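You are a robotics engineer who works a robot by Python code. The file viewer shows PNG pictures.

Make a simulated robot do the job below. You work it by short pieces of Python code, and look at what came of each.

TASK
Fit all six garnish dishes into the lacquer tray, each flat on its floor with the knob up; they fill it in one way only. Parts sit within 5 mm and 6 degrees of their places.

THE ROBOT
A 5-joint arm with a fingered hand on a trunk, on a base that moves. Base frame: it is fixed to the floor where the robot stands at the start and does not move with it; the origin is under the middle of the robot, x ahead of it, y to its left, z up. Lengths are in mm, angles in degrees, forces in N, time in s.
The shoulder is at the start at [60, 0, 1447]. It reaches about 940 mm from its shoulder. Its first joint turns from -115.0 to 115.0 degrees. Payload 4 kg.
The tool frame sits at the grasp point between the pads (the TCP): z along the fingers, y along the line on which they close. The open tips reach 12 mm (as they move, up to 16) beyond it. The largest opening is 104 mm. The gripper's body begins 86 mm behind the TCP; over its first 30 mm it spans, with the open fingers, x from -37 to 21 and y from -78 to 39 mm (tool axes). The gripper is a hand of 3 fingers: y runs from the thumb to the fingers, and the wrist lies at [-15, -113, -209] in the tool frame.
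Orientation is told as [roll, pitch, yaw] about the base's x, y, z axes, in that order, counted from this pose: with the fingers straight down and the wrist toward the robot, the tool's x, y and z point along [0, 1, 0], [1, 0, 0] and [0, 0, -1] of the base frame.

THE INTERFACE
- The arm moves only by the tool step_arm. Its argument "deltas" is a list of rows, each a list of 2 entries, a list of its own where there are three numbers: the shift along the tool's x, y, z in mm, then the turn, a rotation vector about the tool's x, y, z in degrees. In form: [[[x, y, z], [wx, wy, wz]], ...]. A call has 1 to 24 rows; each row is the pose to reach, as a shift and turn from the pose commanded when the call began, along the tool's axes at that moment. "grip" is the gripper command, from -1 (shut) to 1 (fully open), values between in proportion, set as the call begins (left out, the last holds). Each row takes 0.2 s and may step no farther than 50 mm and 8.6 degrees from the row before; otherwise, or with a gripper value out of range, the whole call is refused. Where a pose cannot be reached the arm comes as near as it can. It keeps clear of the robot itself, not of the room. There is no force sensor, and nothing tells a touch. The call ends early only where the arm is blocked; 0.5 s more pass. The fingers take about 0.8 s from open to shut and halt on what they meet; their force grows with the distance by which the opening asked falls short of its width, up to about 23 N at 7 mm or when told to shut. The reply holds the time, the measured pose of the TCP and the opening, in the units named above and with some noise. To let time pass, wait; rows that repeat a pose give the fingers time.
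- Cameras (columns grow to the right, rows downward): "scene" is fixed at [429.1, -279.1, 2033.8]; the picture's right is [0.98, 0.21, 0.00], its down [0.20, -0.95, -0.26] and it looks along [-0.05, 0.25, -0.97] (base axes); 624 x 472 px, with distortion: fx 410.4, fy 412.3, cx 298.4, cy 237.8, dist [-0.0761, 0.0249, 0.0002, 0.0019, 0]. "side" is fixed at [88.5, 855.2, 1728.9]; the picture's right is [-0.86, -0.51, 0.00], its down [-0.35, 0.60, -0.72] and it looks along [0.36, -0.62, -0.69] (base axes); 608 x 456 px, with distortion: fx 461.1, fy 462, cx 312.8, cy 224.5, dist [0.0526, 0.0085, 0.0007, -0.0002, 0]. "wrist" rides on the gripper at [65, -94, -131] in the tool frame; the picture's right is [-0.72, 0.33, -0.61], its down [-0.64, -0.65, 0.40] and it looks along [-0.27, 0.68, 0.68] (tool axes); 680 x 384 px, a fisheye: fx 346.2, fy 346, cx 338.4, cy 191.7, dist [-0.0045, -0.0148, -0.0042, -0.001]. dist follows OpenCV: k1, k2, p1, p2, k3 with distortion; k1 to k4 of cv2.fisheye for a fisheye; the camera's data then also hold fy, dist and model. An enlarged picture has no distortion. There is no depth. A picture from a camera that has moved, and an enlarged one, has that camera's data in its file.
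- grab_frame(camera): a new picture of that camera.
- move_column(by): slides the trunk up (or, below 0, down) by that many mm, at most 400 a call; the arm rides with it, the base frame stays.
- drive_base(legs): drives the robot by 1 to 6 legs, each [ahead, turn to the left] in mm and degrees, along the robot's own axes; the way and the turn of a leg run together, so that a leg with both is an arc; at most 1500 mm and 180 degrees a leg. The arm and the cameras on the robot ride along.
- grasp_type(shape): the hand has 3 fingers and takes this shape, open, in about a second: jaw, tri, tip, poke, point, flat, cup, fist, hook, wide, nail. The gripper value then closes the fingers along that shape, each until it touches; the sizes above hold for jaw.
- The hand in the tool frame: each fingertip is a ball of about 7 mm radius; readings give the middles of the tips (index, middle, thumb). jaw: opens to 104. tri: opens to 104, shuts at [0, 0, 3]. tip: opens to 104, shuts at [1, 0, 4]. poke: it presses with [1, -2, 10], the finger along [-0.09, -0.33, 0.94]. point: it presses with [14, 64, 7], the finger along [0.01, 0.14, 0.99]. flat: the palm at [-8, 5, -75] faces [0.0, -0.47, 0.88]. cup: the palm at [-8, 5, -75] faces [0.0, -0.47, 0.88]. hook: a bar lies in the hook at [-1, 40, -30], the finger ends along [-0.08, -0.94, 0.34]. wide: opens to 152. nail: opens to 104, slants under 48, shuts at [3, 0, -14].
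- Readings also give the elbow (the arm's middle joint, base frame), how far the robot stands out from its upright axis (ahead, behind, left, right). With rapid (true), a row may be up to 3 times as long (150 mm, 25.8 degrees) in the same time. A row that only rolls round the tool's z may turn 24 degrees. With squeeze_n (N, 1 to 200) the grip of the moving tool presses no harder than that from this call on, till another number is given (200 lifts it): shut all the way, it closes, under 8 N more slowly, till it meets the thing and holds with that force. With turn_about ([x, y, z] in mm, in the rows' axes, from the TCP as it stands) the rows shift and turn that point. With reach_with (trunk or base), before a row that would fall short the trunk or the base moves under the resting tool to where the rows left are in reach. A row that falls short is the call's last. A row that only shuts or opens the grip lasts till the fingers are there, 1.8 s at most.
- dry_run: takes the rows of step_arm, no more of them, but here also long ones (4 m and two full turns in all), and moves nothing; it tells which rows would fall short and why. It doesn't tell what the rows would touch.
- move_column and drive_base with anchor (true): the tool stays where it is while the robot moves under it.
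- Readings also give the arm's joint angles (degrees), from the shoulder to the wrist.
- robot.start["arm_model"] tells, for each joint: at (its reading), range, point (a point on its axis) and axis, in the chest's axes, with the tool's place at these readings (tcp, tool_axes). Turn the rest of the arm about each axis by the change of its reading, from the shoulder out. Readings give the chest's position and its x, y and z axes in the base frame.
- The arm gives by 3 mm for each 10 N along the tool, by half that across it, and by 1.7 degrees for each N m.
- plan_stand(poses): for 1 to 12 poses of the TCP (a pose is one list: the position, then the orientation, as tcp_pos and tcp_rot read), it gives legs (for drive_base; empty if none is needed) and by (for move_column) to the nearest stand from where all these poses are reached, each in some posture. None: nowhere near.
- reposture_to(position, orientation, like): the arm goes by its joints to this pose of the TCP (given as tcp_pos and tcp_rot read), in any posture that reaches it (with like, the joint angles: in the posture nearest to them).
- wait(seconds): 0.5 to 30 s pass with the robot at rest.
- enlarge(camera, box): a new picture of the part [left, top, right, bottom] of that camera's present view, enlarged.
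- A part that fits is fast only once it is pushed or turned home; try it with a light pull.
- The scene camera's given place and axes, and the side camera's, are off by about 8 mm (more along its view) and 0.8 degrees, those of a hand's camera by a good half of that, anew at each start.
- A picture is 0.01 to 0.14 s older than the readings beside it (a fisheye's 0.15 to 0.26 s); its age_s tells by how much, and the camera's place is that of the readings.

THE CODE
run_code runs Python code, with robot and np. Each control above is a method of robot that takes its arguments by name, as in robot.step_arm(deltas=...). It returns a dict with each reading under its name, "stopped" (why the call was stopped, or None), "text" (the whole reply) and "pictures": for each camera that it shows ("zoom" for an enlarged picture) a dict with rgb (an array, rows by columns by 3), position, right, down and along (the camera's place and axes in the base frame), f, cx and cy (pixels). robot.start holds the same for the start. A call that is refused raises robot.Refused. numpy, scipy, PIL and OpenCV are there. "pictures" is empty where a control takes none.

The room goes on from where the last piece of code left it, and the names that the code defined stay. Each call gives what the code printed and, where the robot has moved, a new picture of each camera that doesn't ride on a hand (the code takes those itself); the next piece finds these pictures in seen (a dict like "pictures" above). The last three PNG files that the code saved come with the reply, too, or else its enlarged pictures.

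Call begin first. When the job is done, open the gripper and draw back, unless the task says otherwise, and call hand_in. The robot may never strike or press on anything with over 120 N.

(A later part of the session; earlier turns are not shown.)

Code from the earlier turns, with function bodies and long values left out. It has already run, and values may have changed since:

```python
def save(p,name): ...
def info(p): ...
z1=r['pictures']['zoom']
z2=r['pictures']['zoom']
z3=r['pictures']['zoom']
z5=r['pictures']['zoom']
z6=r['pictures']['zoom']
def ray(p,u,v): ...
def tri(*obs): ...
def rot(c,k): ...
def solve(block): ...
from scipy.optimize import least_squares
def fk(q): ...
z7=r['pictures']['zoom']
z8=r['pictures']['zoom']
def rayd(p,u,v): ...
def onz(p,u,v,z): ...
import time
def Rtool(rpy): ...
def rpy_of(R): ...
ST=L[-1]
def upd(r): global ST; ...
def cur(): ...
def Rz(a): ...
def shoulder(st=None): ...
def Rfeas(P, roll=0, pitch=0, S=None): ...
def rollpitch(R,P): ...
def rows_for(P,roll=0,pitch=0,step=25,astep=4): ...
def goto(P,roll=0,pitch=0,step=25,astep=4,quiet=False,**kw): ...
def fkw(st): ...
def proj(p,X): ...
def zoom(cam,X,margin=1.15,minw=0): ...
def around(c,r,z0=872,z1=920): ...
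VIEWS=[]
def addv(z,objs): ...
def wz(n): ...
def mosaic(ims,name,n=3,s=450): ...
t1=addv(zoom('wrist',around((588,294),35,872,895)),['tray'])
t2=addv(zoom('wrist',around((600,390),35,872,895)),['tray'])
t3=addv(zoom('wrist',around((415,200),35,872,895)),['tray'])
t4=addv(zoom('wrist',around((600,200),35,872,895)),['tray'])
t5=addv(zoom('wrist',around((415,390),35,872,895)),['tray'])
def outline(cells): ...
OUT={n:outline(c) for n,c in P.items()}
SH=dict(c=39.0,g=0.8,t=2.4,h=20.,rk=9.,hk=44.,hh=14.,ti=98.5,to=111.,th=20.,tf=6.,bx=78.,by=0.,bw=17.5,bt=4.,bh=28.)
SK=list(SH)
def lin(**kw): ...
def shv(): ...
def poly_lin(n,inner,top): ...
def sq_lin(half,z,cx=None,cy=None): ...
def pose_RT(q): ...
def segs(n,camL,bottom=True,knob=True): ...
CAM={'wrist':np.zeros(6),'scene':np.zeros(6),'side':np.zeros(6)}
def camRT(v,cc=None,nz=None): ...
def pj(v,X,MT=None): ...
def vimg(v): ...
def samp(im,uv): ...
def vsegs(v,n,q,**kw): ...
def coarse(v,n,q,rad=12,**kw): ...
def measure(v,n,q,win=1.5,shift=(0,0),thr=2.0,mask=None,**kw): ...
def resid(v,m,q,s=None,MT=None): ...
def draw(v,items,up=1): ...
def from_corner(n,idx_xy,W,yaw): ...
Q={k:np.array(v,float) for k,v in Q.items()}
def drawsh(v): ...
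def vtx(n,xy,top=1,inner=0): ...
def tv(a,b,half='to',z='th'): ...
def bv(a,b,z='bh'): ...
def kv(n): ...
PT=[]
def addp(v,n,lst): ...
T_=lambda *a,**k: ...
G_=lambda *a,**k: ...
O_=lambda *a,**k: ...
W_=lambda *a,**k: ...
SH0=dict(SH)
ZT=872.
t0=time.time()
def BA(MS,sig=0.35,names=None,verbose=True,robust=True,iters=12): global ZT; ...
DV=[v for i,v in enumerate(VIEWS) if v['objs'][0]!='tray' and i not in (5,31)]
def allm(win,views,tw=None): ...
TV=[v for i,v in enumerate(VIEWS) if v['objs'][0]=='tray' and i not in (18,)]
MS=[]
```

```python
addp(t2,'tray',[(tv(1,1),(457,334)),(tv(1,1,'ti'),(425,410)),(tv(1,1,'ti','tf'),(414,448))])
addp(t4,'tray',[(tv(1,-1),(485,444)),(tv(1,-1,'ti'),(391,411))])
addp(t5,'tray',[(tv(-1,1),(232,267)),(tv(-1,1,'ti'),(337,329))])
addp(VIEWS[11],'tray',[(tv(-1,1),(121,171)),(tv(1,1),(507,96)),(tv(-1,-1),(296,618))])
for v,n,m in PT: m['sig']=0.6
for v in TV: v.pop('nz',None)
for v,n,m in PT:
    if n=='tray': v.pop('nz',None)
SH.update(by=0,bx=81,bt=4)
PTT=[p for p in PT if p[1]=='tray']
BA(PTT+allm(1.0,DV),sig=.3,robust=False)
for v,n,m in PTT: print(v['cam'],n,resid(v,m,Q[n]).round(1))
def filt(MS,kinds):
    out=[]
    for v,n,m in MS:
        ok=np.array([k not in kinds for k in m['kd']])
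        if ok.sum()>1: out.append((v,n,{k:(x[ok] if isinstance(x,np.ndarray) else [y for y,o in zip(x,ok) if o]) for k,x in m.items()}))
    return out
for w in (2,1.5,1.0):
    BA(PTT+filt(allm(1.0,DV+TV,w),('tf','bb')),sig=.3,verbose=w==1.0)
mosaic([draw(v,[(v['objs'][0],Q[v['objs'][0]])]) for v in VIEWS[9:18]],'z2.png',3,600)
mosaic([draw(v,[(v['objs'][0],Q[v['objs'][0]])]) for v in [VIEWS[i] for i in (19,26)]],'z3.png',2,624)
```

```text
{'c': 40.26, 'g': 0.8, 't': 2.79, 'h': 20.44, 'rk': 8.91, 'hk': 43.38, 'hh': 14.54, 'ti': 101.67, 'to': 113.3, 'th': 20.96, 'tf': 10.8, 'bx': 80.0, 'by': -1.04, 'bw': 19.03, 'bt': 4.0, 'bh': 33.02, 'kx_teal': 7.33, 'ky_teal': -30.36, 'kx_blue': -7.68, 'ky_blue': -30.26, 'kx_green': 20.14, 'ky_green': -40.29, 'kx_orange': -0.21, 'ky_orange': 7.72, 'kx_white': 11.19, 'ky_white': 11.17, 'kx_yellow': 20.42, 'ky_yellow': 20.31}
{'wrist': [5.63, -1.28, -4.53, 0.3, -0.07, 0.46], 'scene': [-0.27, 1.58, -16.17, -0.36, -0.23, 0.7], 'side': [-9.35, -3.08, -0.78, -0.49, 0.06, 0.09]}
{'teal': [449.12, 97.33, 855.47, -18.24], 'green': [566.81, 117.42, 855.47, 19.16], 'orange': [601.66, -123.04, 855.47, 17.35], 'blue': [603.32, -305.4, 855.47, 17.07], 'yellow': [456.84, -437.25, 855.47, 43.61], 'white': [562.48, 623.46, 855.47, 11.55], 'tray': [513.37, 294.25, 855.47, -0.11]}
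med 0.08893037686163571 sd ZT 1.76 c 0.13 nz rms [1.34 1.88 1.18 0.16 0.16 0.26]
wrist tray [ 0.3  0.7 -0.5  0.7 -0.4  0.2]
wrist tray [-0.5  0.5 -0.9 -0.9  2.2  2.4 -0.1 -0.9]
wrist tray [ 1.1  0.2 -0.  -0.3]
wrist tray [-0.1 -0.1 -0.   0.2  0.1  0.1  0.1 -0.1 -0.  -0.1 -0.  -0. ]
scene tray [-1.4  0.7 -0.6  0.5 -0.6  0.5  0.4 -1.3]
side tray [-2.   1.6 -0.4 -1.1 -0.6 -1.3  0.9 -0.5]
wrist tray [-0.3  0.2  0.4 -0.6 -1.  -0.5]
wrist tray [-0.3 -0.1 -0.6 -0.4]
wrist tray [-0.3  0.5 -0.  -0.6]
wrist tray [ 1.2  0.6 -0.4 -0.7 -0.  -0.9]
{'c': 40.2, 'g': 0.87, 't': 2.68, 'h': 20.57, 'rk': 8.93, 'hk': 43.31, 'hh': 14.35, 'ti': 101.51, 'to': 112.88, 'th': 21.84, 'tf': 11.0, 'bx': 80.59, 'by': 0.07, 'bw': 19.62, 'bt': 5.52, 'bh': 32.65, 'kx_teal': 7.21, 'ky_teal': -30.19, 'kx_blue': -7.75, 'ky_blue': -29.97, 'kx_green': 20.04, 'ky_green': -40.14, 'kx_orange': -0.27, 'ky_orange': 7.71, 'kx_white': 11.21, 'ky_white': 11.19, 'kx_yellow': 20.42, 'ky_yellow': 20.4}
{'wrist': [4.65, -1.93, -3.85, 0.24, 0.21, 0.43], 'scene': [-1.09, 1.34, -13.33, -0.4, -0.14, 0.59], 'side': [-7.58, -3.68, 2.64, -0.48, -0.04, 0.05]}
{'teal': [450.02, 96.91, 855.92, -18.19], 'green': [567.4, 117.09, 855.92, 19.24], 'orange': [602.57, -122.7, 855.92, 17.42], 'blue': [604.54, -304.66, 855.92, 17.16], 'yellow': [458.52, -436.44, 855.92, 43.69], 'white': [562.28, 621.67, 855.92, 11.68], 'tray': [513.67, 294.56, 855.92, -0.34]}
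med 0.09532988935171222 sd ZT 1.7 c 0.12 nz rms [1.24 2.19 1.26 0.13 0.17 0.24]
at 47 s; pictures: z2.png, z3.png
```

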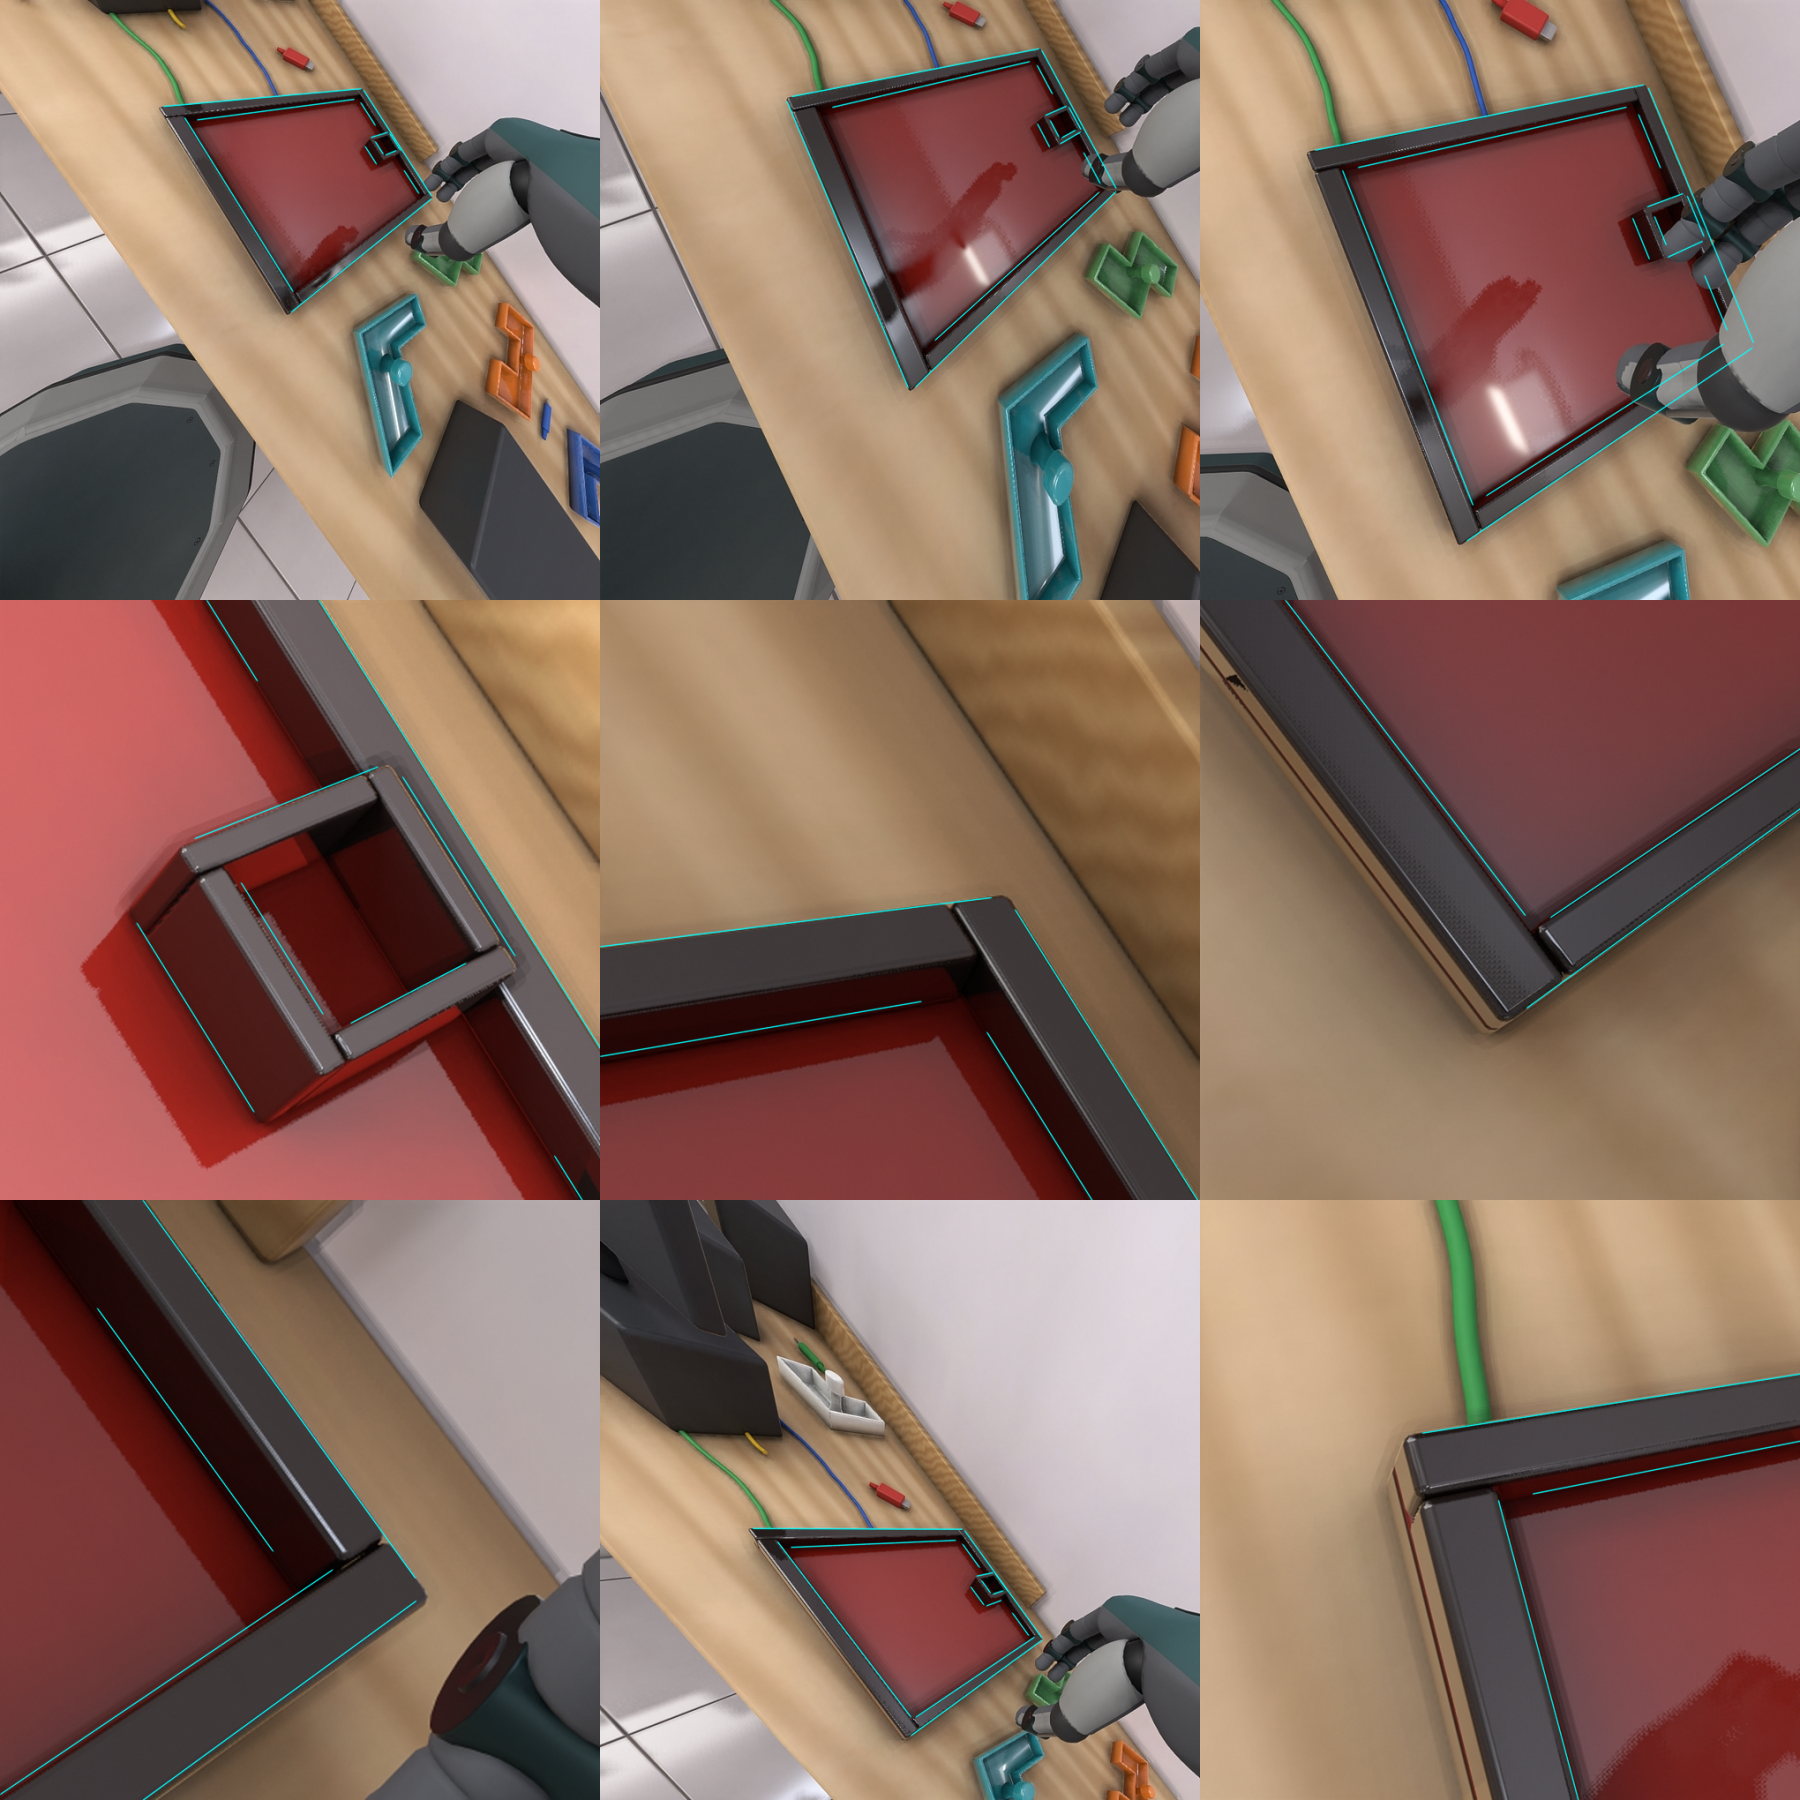

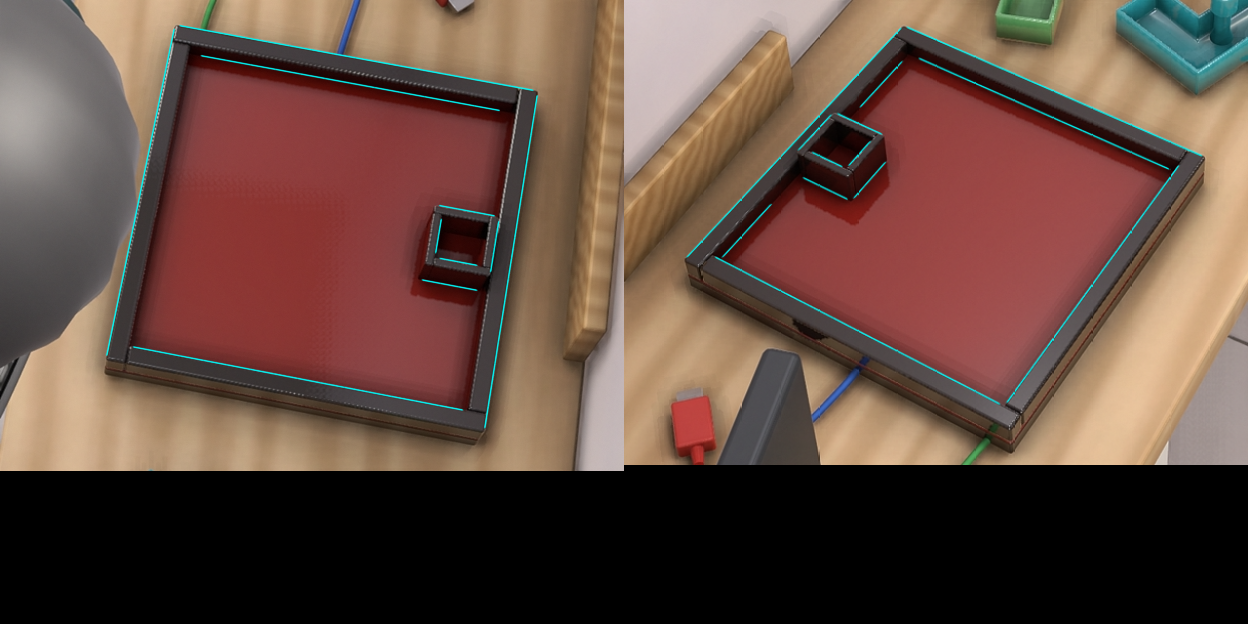

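```python
last=None
for v in VIEWS:
    if v['cam']=='wrist' and 'nz' in v and v['st'] is not last:
        last=v['st'];print(v['st']['tcp_pos'],v['nz'].round(2),(fkw(v['st'])[0]-v['st']['tcp_pos']).round(1))
def fitpose(vs,n,q0,free=(0,1,3),wins=(2.5,1.5,1.0,0.8),prior=None,sig=.3,co=0,skip=('tf','bb'),ret=False,**kw):
    q=np.array(q0,float);free=list(free)
    for wi,w in enumerate(wins):
        MS=[]
        for v in vs:
            sh=coarse(v,n,q,rad=co,**kw) if (co and wi==0) else (0,0)
            m=measure(v,n,q,win=w,shift=sh,**kw)
            if m is not None: MS.append((v,n,m))
        MS=filt(MS,skip);MT=[camRT(v) for v,_,_ in MS];s=shv()
        sg=max(sig,w*.3)
        for it in range(8):
            f=lambda q:np.concatenate([resid(v,m,q,s,mt) for (v,_,m),mt in zip(MS,MT)])
            r0=f(q);J=np.stack([(f(q+1e-3*np.eye(6)[k])-r0)/1e-3 for k in free],1)
            W=1/sg**2/(1+(r0/sg)**2);ps=np.array(prior if prior is not None else [30,30,30,15,15,15.])[free]
            H=J.T@(J*W[:,None])+np.diag(1/ps**2);dx=np.linalg.solve(H,-J.T@(W*r0)-(q-q0)[free]/ps**2);q[free]+=dx
            if np.abs(dx).max()<.005: break
    r0=f(q);inf=dict(n=len(r0),inl=int((np.abs(r0)<.4).sum()),med=round(float(np.median(np.abs(r0))),2),sd=np.sqrt(np.diag(np.linalg.inv(H))).round(2).tolist())
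    return (q,inf,MS) if ret else (q,inf)
def around(c,r,z0=856,z1=900): return [[c[0]+a*r,c[1]+b*r,z] for a,b in [(1,0),(0,1),(-1,0),(0,-1),(.7,.7),(.7,-.7),(-.7,.7),(-.7,-.7)] for z in (z0,z1)]
def knob(n,q=None):
    R,T=pose_RT(Q[n] if q is None else q);return R@np.array([SH['kx_'+n],SH['ky_'+n],SH['hk']])+T
def dishpts(n,q):
    R,T=pose_RT(q);s=shv();return np.array([R@(B@s)+T for top in (0,1) for B in poly_lin(n,0,top)]+[knob(n,q)])
goto([450,0,1010])
for tgt in ([560,60,975],[560,110,975],[560,60,975],[560,10,975],[560,60,975]):
    goto(tgt)
    v1=zoom('wrist',dishpts('green',Q['green']),1.2); q1,i1=fitpose([v1],'green',Q['green'],free=(0,1,2,3),co=6)
    upd(robot.wait(seconds=1.0)); v2=zoom('wrist',dishpts('green',Q['green']),1.2); q2,i2=fitpose([v2],'green',Q['green'],free=(0,1,2,3),co=6)
    print('  ',(q1-Q['green'])[:4].round(2),(q2-Q['green'])[:4].round(2),ST['tcp_pos'],ST['tcp_rot'],i2)
    addv(v2,['green'])
```

```text
[456.5, 59.9, 983.9] [ 0.3  -4.58  3.45 -0.   -0.13 -0.56] [-0.2 -0.   0.3]
[559.4, 50.7, 976.1] [-2.09  0.94 -0.29  0.06  0.2   0.13] [ 0.6  0.3 -1. ]
[590.3, 81.2, 969.1] [ 0.05 -1.08  1.19 -0.18 -0.06  0.37] [ 0.3 -0.9 -0.3]
[539.7, 88.3, 985.4] [ 1.22 -1.37 -0.65  0.1   0.07 -0.25] [ 0.8  1.  -0.6]
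[480.9, 120.4, 1009.0] [ 0.34  1.17 -0.74  0.13 -0.01  0.11] [0.2 1.8 0.2]
[559.5, 57.9, 1032.1] [ 0.83  2.59 -0.97  0.2   0.21  0.12] [ 0.2  1.8 -1.4]
[439.1, 32.0, 997.8] [-0.34  0.45 -0.09  0.04 -0.01  0.05] [ 0.5  0.8 -0.4]
[502.0, 199.2, 999.4] [-1.28 -1.88  0.62 -0.11  0.04 -0.1 ] [0.7 1.2 2. ]
[540.0, 270.4, 1020.5] [-1.92 -2.91 -2.08 -0.16  0.06 -0.21] [-1.4 -0.5  1.1]
[478.4, 270.3, 1040.5] [ 2.52  1.15 -0.66  0.21 -0.46 -0.11] [0.9 0.9 1.6]
[559.4, 229.4, 974.8] [-0.77  3.6  -0.09  0.06  0.14  0.22] [1.  1.2 1.2]
[469.4, 148.5, 977.3] [ 0.81  1.63  0.07 -0.17 -0.13  0.21] [ 2.   1.8 -0.4]
[471.2, 331.4, 971.0] [ 0.19  0.32  0.16  0.02 -0.    0.  ] [0.6 1.7 1.1]
at [ 4.5000e+02 -7.0000e-01  1.0095e+03] err [ 0.  -0.7 -0.5] rot [-0.1, 0.3, -2.2] want [ 0.   0.  -2.4] q [2.4, 61.9, 130.4, -49.0, -0.2] w 36.1
at [560.   57.7 975.9] err [ 0.  -2.3  0.9] rot [0.0, 0.0, 4.9] want [0. 0. 5.] q [-5.0, 68.5, 107.9, -33.4, 0.1] w 36.1
   [ 4.2   2.49 -1.51  0.24] [-1.18 -0.6   1.98  0.03] [559.6, 57.7, 976.4] [0.0, -0.1, 4.9] {'n': 54, 'inl': 54, 'med': 0.06, 'sd': [0.18, 0.1, 0.33, 0.1]}
at [559.4 111.3 974.9] err [-0.6  1.3 -0.1] rot [0.1, 0.0, 10.7] want [ 0.   0.  10.6] q [-10.9, 69.0, 106.0, -32.1, 0.1] w 36.1
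   [-0.03  5.88 -0.21  0.33] [ 0.41 -0.61 -0.17 -0.09] [559.5, 111.4, 974.8] [0.0, -0.1, 10.8] {'n': 46, 'inl': 46, 'med': 0.04, 'sd': [0.19, 0.16, 0.36, 0.12]}
at [559.4  60.5 973.9] err [-0.6  0.5 -1.1] rot [0.2, -0.1, 4.9] want [0. 0. 5.] q [-5.2, 68.8, 107.6, -33.4, 0.3] w 36.1
   [-2.02 -3.22 -0.95 -0.28] [-1.99 -1.16 -0.35 -0.01] [559.6, 60.4, 973.9] [0.1, -0.1, 4.9] {'n': 54, 'inl': 54, 'med': 0.05, 'sd': [0.18, 0.11, 0.33, 0.1]}
at [562.2  10.5 974.8] err [ 2.2  0.5 -0.2] rot [0.1, 0.0, -0.7] want [ 0.   0.  -0.7] q [0.5, 68.4, 108.2, -33.7, 0.2] w 36.1
   [-0.08 -7.16  2.06 -0.39] [-0.81 -0.92  1.23  0.05] [562.1, 10.4, 974.8] [0.0, 0.0, -0.6] {'n': 54, 'inl': 54, 'med': 0.09, 'sd': [0.18, 0.09, 0.33, 0.11]}
at [558.9  61.  974.4] err [-1.1  1.  -0.6] rot [0.1, -0.1, 5.3] want [0. 0. 5.] q [-5.2, 68.5, 107.9, -33.5, 0.1] w 36.1
   [ 0.63 -0.84 -0.05  0.15] [ 0.07 -1.44  0.16  0.15] [558.9, 60.9, 974.3] [0.1, -0.1, 5.3] {'n': 54, 'inl': 54, 'med': 0.07, 'sd': [0.19, 0.11, 0.34, 0.11]}
at 60 s; pictures: scene, side, 134_zoom.png, 137_zoom.png, 140_zoom.png
```

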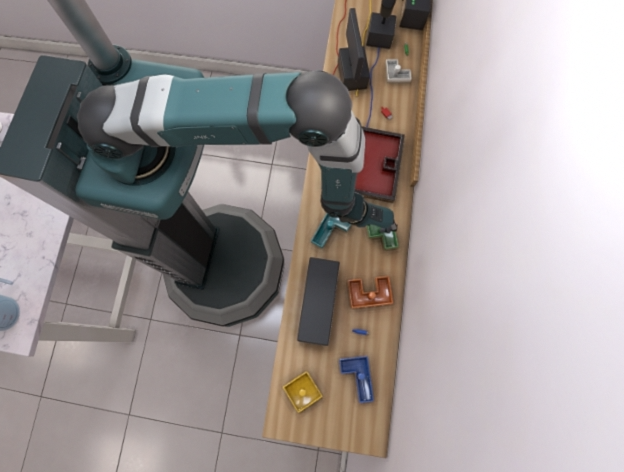

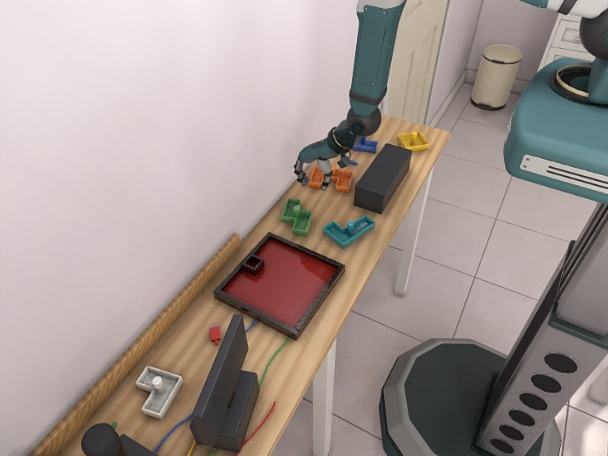

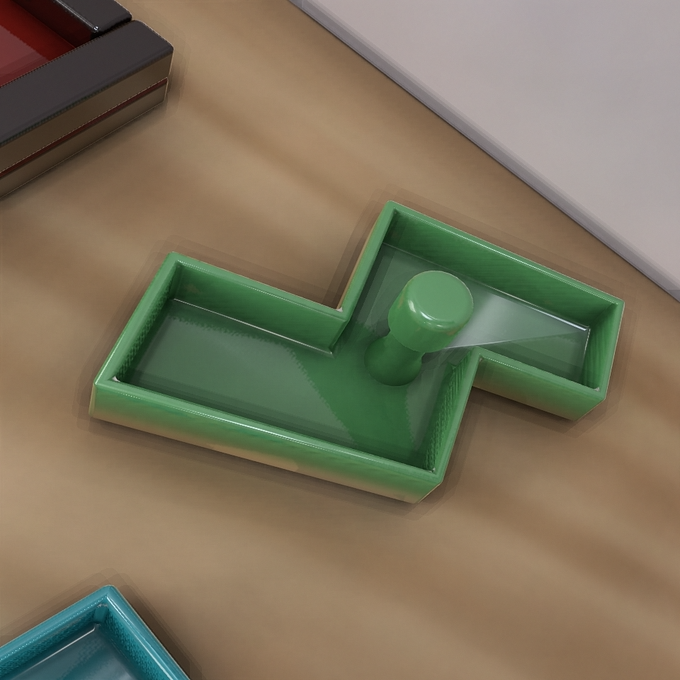

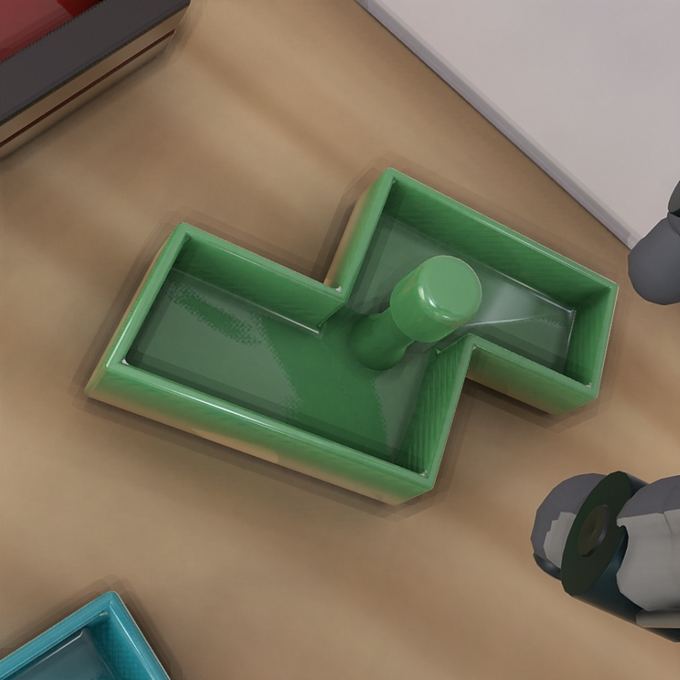

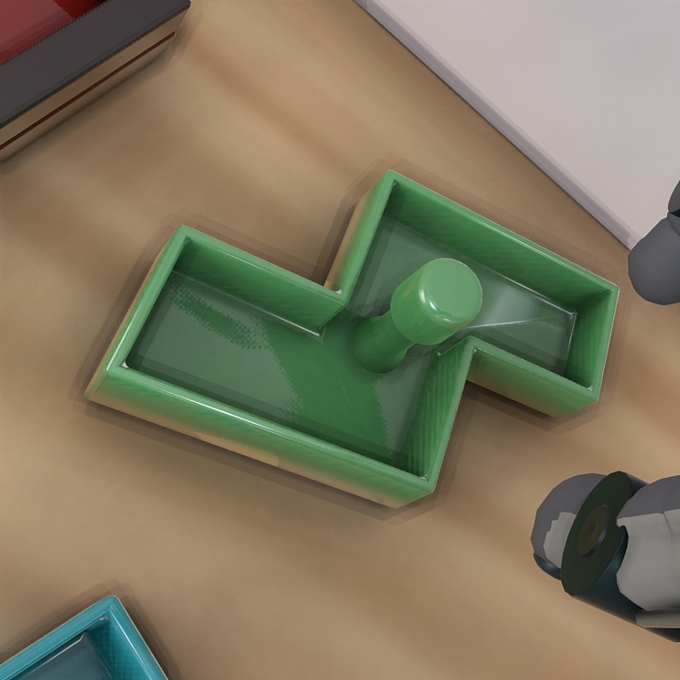

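```python
for v in VIEWS[:19]: v['old']=True
def settle(t=0.8): return upd(robot.wait(seconds=t))
def wv(n,q=None):
    q=Q[n] if q is None else q
    return addv(zoom('wrist',dishpts(n,q),1.25),[n])
n0=len(VIEWS)
for tgt,ro,pi,ns in [([590,80,960],30,0,['green']),([575,75,945],0,0,['green']),([560,60,975],-30,0,['green']),([570,70,975],0,-25,['green']),([590,70,1010],0,20,['green']),
                     ([520,30,990],0,0,['green','teal']),([470,50,985],0,0,['teal','green']),([480,60,985],30,0,['teal']),([440,60,990],-30,0,['teal']),([440,40,1000],0,-25,['teal']),([520,60,1020],0,15,['teal','green']),([560,-110,1000],0,0,['orange','green']),([600,-150,990],0,0,['orange'])]:
    goto(tgt,ro,pi,quiet=True);settle()
    for n in ns: wv(n)
goto([560,60,1010],quiet=True)
goto([500,170,1010],quiet=True);settle()
TRAYC=[[x,y,z] for x in (400,627) for y in (181,408) for z in (856,878)]
addv(zoom('wrist',TRAYC,1.05),['tray']);wv('teal')
goto([560,230,1030],pitch=-10,quiet=True);settle();addv(zoom('wrist',TRAYC,1.05),['tray']);wv('teal')
NEW=VIEWS[n0-5:]
mosaic([draw(v,[(v['objs'][0],Q[v['objs'][0]])]) for v in VIEWS[n0:]],'z1.png',6,300)
```

```text
Traceback (most recent call last):
  File "code18", line 16, in <module>
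    goto([560,230,1030],pitch=-10,quiet=True);settle();addv(zoom('wrist',TRAYC,1.05),['tray']);wv('teal')
                                                                                               ~~^^^^^^^^
  File "code18", line 6, in wv
    return addv(zoom('wrist',dishpts(n,q),1.25),[n])
                ~~~~^^^^^^^^^^^^^^^^^^^^^^^^^^^
  File "code9", line 29, in zoom
    z=robot.enlarge(camera=cam,box=box)['pictures']['zoom'];z=dict(z);z['cam']=cam;z['st']=ST;z['box']=box
      ~~~~~~~~~~~~~^^^^^^^^^^^^^^^^^^^^
Refused: 400 is not a number from 0 to 384
at 105 s; pictures: scene, side, 206_zoom.png, 208_zoom.png, 212_zoom.png
```

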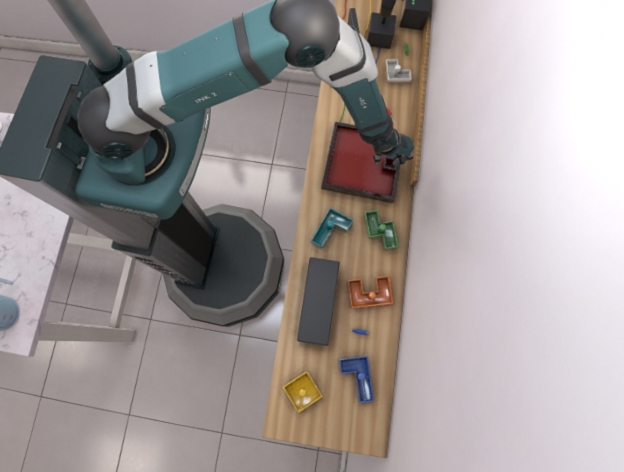

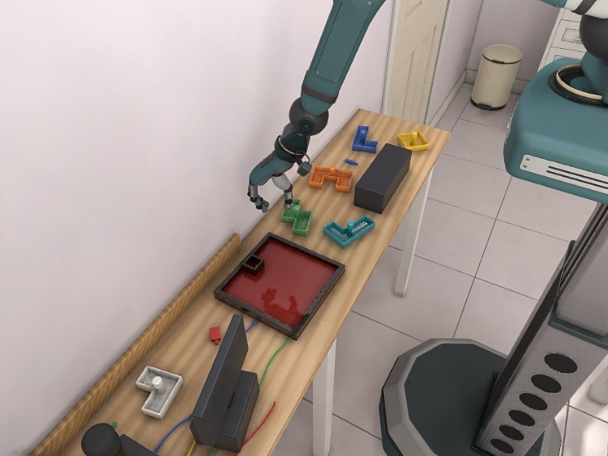

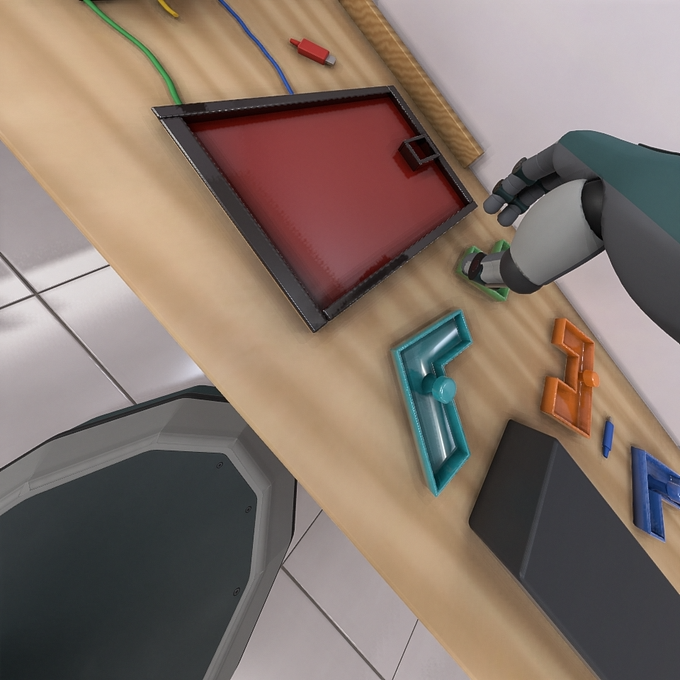

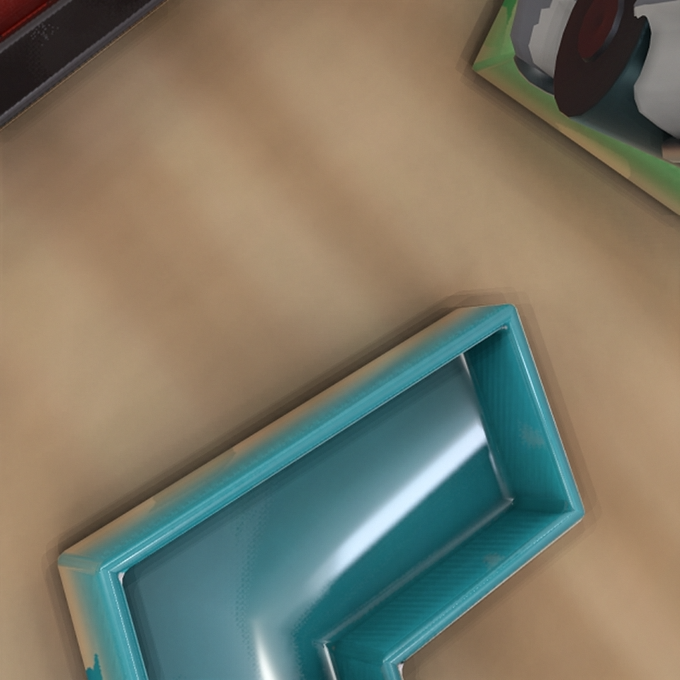

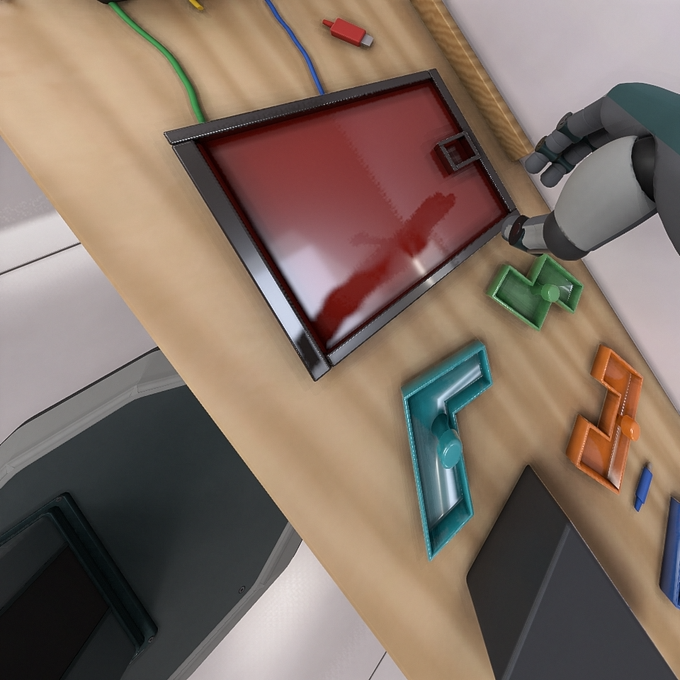

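```python
VIEWS[-1]['objs']=['tray','teal','green','orange'];VIEWS[-3]['objs']=['tray','teal']
def BA(MS,sig=0.35,names=None,verbose=True,robust=True,iters=12):
    global ZT
    names=names or list(Q)
    key=lambda v:tuple(v['st']['tcp_pos']) if v['cam']=='wrist' else None
    groups={}
    for v,n,m in MS:
        if v['cam']=='wrist': groups.setdefault(key(v),[]).append(v)
    gk=list(groups);ns=len(SK);no=len(names)
    x=np.r_[shv(),ZT,np.concatenate([Q[n][[0,1,3]] for n in names]),CAM['wrist'],CAM['scene'],CAM['side'],np.concatenate([next((v['nz'] for v in groups[g] if 'nz' in v),np.zeros(6)) for g in gk])]
    i0=ns+1+3*no;i1=i0+18;ci={'wrist':i0,'scene':i0+6,'side':i0+12}
    pm=np.zeros(len(x));pm[:ns]=[SH0[k] for k in SK];pm[ns:i0]=x[ns:i0]
    old=[groups[g][0].get('old',False) for g in gk]
    ps=np.r_[np.full(ns,10.),np.full(1+3*no,100.),[3,3,3,.4,.4,.4],[6,6,12,.6,.6,.6]*2,np.concatenate([[5,5,5,.6,.6,.6] if o else [.7,.7,.7,.1,.1,.1] for o in old])]
    for it in range(iters):
        H=np.diag(1/ps**2);b=-(x-pm)/ps**2
        for v,n,m in MS:
            j=names.index(n);idx=list(range(ns+1))+list(range(ns+1+3*j,ns+4+3*j))+list(range(ci[v['cam']],ci[v['cam']]+6))
            if v['cam']=='wrist': g=gk.index(key(v));idx+=list(range(i1+6*g,i1+6*g+6))
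            y=x[idx];MT0=camRT(v,y[ns+4:ns+10],y[ns+10:] if len(y)>ns+10 else None)
            def f(y,MT=None): return resid(v,m,[y[ns+1],y[ns+2],y[ns],y[ns+3],0,0],y[:ns],MT or camRT(v,y[ns+4:ns+10],y[ns+10:] if len(y)>ns+10 else None))
            r0=f(y,MT0);J=np.zeros((len(r0),len(y)));used=np.abs(m['B']).sum((0,1))>0
            for k in range(len(y)):
                if k<ns and not used[k]: continue
                y2=y.copy();y2[k]+=1e-3;J[:,k]=(f(y2,MT0 if k<ns+4 else None)-r0)/1e-3
            sg=m.get('sig',sig);w=1/sg**2/((1+(r0/sg)**2) if robust else np.ones(len(r0)))*m.get('w',1)
            H[np.ix_(idx,idx)]+=J.T@(J*w[:,None]);b[idx]-=J.T@(w*r0)
        dx=np.linalg.solve(H,b);x=x+dx
        if np.abs(dx).max()<.02: break
    SH.update(zip(SK,x[:ns]));ZT=x[ns]
    for i,n in enumerate(names): Q[n]=np.array([x[ns+1+3*i],x[ns+2+3*i],ZT,x[ns+3+3*i],0,0])
    for c in ci: CAM[c]=x[ci[c]:ci[c]+6].copy()
    for i,g in enumerate(gk):
        for v in VIEWS+groups[g]:
            if key(v)==g: v['nz']=x[i1+6*i:i1+6*i+6].copy()
    if verbose:
        sd=np.sqrt(np.diag(np.linalg.inv(H)))
        print({k:round(float(v),2) for k,v in SH.items()});print({k:v.round(2).tolist() for k,v in CAM.items()});print({k:v[:4].round(2).tolist() for k,v in Q.items()})
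        print('med',np.median(np.abs(np.concatenate([resid(v,m,Q[n]) for v,n,m in MS]))),'sd ZT',sd[ns].round(2),'c',sd[0].round(2),'cam',sd[i0:i0+6].round(2),'nz rms',np.sqrt((x[i1:].reshape(-1,6)[~np.array(old)]**2).mean(0)).round(2))
NEW=VIEWS[33:]
MS=[]
for v in NEW:
    for n in v['objs']:
        sh=coarse(v,n,Q[n],rad=5);m=measure(v,n,Q[n],win=1.5,shift=sh)
        if m is not None: MS.append((v,n,m))
BA(filt(PTT+allm(1.0,DV+TV)+MS,('tf','bb')),sig=.5,verbose=False)
for w in (1.2,1.0,0.8):
    BA(PTT+filt(allm(w,DV+TV+NEW),('tf','bb')),sig=.25,verbose=w==0.8)
mosaic([draw(v,[(n,Q[n]) for n in v['objs']]) for v in VIEWS[38:]],'z1.png',6,320)
for v in NEW: print(v['st']['tcp_pos'],v['nz'].round(2),(fkw(v['st'])[0]-v['st']['tcp_pos']).round(1))
```

```text
Traceback (most recent call last):
  File "code19", line 47, in <module>
    BA(filt(PTT+allm(1.0,DV+TV)+MS,('tf','bb')),sig=.5,verbose=False)
       ~~~~^^^^^^^^^^^^^^^^^^^^^^^^^^^^^^^^^^^^
  File "code16", line 18, in filt
    if ok.sum()>1: out.append((v,n,{k:(x[ok] if isinstance(x,np.ndarray) else [y for y,o in zip(x,ok) if o]) for k,x in m.items()}))
                                                                                            ~~~^^^^^^
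TypeError: 'float' object is not iterable
at 105 s; pictures: none, as the robot has not moved
```

```python
def filt(MS,kinds):
    out=[]
    for v,n,m in MS:
        ok=np.array([k not in kinds for k in m['kd']])
        if ok.sum()>1: out.append((v,n,{k:(x[ok] if isinstance(x,np.ndarray) else [y for y,o in zip(x,ok) if o] if isinstance(x,list) else x) for k,x in m.items()}))
    return out
BA(filt(PTT+allm(1.0,DV+TV)+MS,('tf','bb')),sig=.5,verbose=False)
for w in (1.2,1.0,0.8):
    BA(PTT+filt(allm(w,DV+TV+NEW),('tf','bb')),sig=.25,verbose=w==0.8)
mosaic([draw(v,[(n,Q[n]) for n in v['objs']]) for v in VIEWS[38:]],'z1.png',6,320)
for v in NEW: print(v['st']['tcp_pos'],v['nz'].round(2),(fkw(v['st'])[0]-v['st']['tcp_pos']).round(1))
```

```text
{'c': 40.1, 'g': 0.72, 't': 2.92, 'h': 19.87, 'rk': 8.93, 'hk': 42.72, 'hh': 14.32, 'ti': 101.15, 'to': 112.62, 'th': 21.25, 'tf': 10.7, 'bx': 80.28, 'by': -0.01, 'bw': 19.64, 'bt': 5.69, 'bh': 32.22, 'kx_teal': 7.4, 'ky_teal': -30.15, 'kx_blue': -7.64, 'ky_blue': -30.01, 'kx_green': 20.07, 'ky_green': -40.09, 'kx_orange': -0.09, 'ky_orange': 7.61, 'kx_white': 11.26, 'ky_white': 11.15, 'kx_yellow': 20.28, 'ky_yellow': 20.26}
{'wrist': [0.51, -1.73, -1.63, 0.24, -0.09, 0.4], 'scene': [-1.35, -0.86, -6.81, -0.44, -0.17, 0.56], 'side': [-7.17, 1.4, 6.5, -0.46, -0.04, 0.01]}
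{'teal': [448.56, 98.87, 852.5, -18.15], 'green': [565.6, 119.09, 852.5, 19.32], 'orange': [600.83, -120.23, 852.5, 17.39], 'blue': [602.92, -301.71, 852.5, 17.21], 'yellow': [457.35, -433.26, 852.5, 43.73], 'white': [560.1, 622.55, 852.5, 11.72], 'tray': [511.91, 296.28, 852.5, -0.3]}
med 0.05871834294431481 sd ZT 0.94 c 0.08 cam [0.62 0.6  0.79 0.06 0.05 0.07] nz rms [0.6  0.58 0.58 0.03 0.05 0.04]
[559.6, 57.7, 976.4] [ 0.5  -0.51 -1.21 -0.02  0.05 -0.01] [ 0.   2.2 -1.5]
[559.5, 111.4, 974.8] [-0.74 -0.41  0.68 -0.04  0.02  0.04] [ 2.2  1.4 -0.8]
[559.6, 60.4, 973.9] [ 1.34 -0.02  0.78  0.01 -0.03  0.01] [ 1.5  1.4 -0.2]
[562.1, 10.4, 974.8] [-0.05 -0.25 -0.61 -0.01  0.08 -0.02] [0.1 0.4 0.8]
[558.9, 60.9, 974.3] [-0.59  0.19  0.26  0.02  0.07 -0.04] [1.3 0.7 0.4]
[589.9, 78.1, 961.3] [-0.39  0.17 -0.28  0.03  0.04 -0.04] [ 0.5  1.9 -0.9]
[576.5, 77.3, 943.7] [ 1.11 -0.49  0.1  -0.01  0.   -0.04] [-0.2  0.5  1.4]
[558.8, 59.3, 975.3] [-0.06  1.07  0.11  0.03 -0.01  0.07] [0.5 0.8 0.2]
[570.3, 70.9, 976.1] [-0.76  0.24  0.14  0.03  0.05  0.03] [-0.6 -0.1 -0.5]
[589.8, 68.7, 1008.8] [ 0.62  0.09  0.33 -0.01 -0.   -0.02] [1.  2.1 0.7]
[520.1, 29.9, 990.4] [ 0.08  0.33  0.56  0.   -0.03  0.05] [0.4 1.3 0.7]
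[520.1, 29.9, 990.4] [ 0.08  0.33  0.56  0.   -0.03  0.05] [0.4 1.3 0.7]
[469.6, 50.5, 985.0] [ 0.54 -0.36 -0.21  0.04 -0.06  0.05] [1.  0.9 0.7]
[469.6, 50.5, 985.0] [ 0.54 -0.36 -0.21  0.04 -0.06  0.05] [1.  0.9 0.7]
[478.5, 59.3, 986.4] [ 0.18 -0.48  0.65 -0.03  0.    0.01] [ 2.1  1.  -1.3]
[440.7, 60.7, 989.0] [-0.85 -0.41 -0.2   0.    0.01 -0.09] [ 1.4  0.9 -0.4]
[440.8, 40.1, 999.5] [-0.02 -0.56 -0.07 -0.04  0.01  0.01] [1.2 1.4 0.8]
[519.4, 59.6, 1020.0] [-0.88  1.15 -0.68  0.07 -0.04 -0.04] [1.7 0.8 0. ]
[519.4, 59.6, 1020.0] [-0.88  1.15 -0.68  0.07 -0.04 -0.04] [1.7 0.8 0. ]
[559.3, -110.7, 1001.8] [-0.16  0.69 -0.82  0.02  0.04 -0.02] [ 0.6  2.  -1.1]
[559.3, -110.7, 1001.8] [-0.16  0.69 -0.82  0.02  0.04 -0.02] [ 0.6  2.  -1.1]
[600.8, -148.5, 990.4] [-0.32 -0.05 -0.75 -0.02  0.03  0.03] [ 0.5  0.  -1.4]
[499.7, 171.6, 1009.5] [ 0.26 -1.13  0.16  0.04 -0.14  0.02] [-0.  -0.1  0.2]
[499.7, 171.6, 1009.5] [ 0.26 -1.13  0.16  0.04 -0.14  0.02] [-0.  -0.1  0.2]
[559.5, 230.0, 1029.7] [ 0.1   0.88  1.    0.08 -0.01  0.01] [0.7 0.4 0.3]
at 105 s; pictures: z1.png
```

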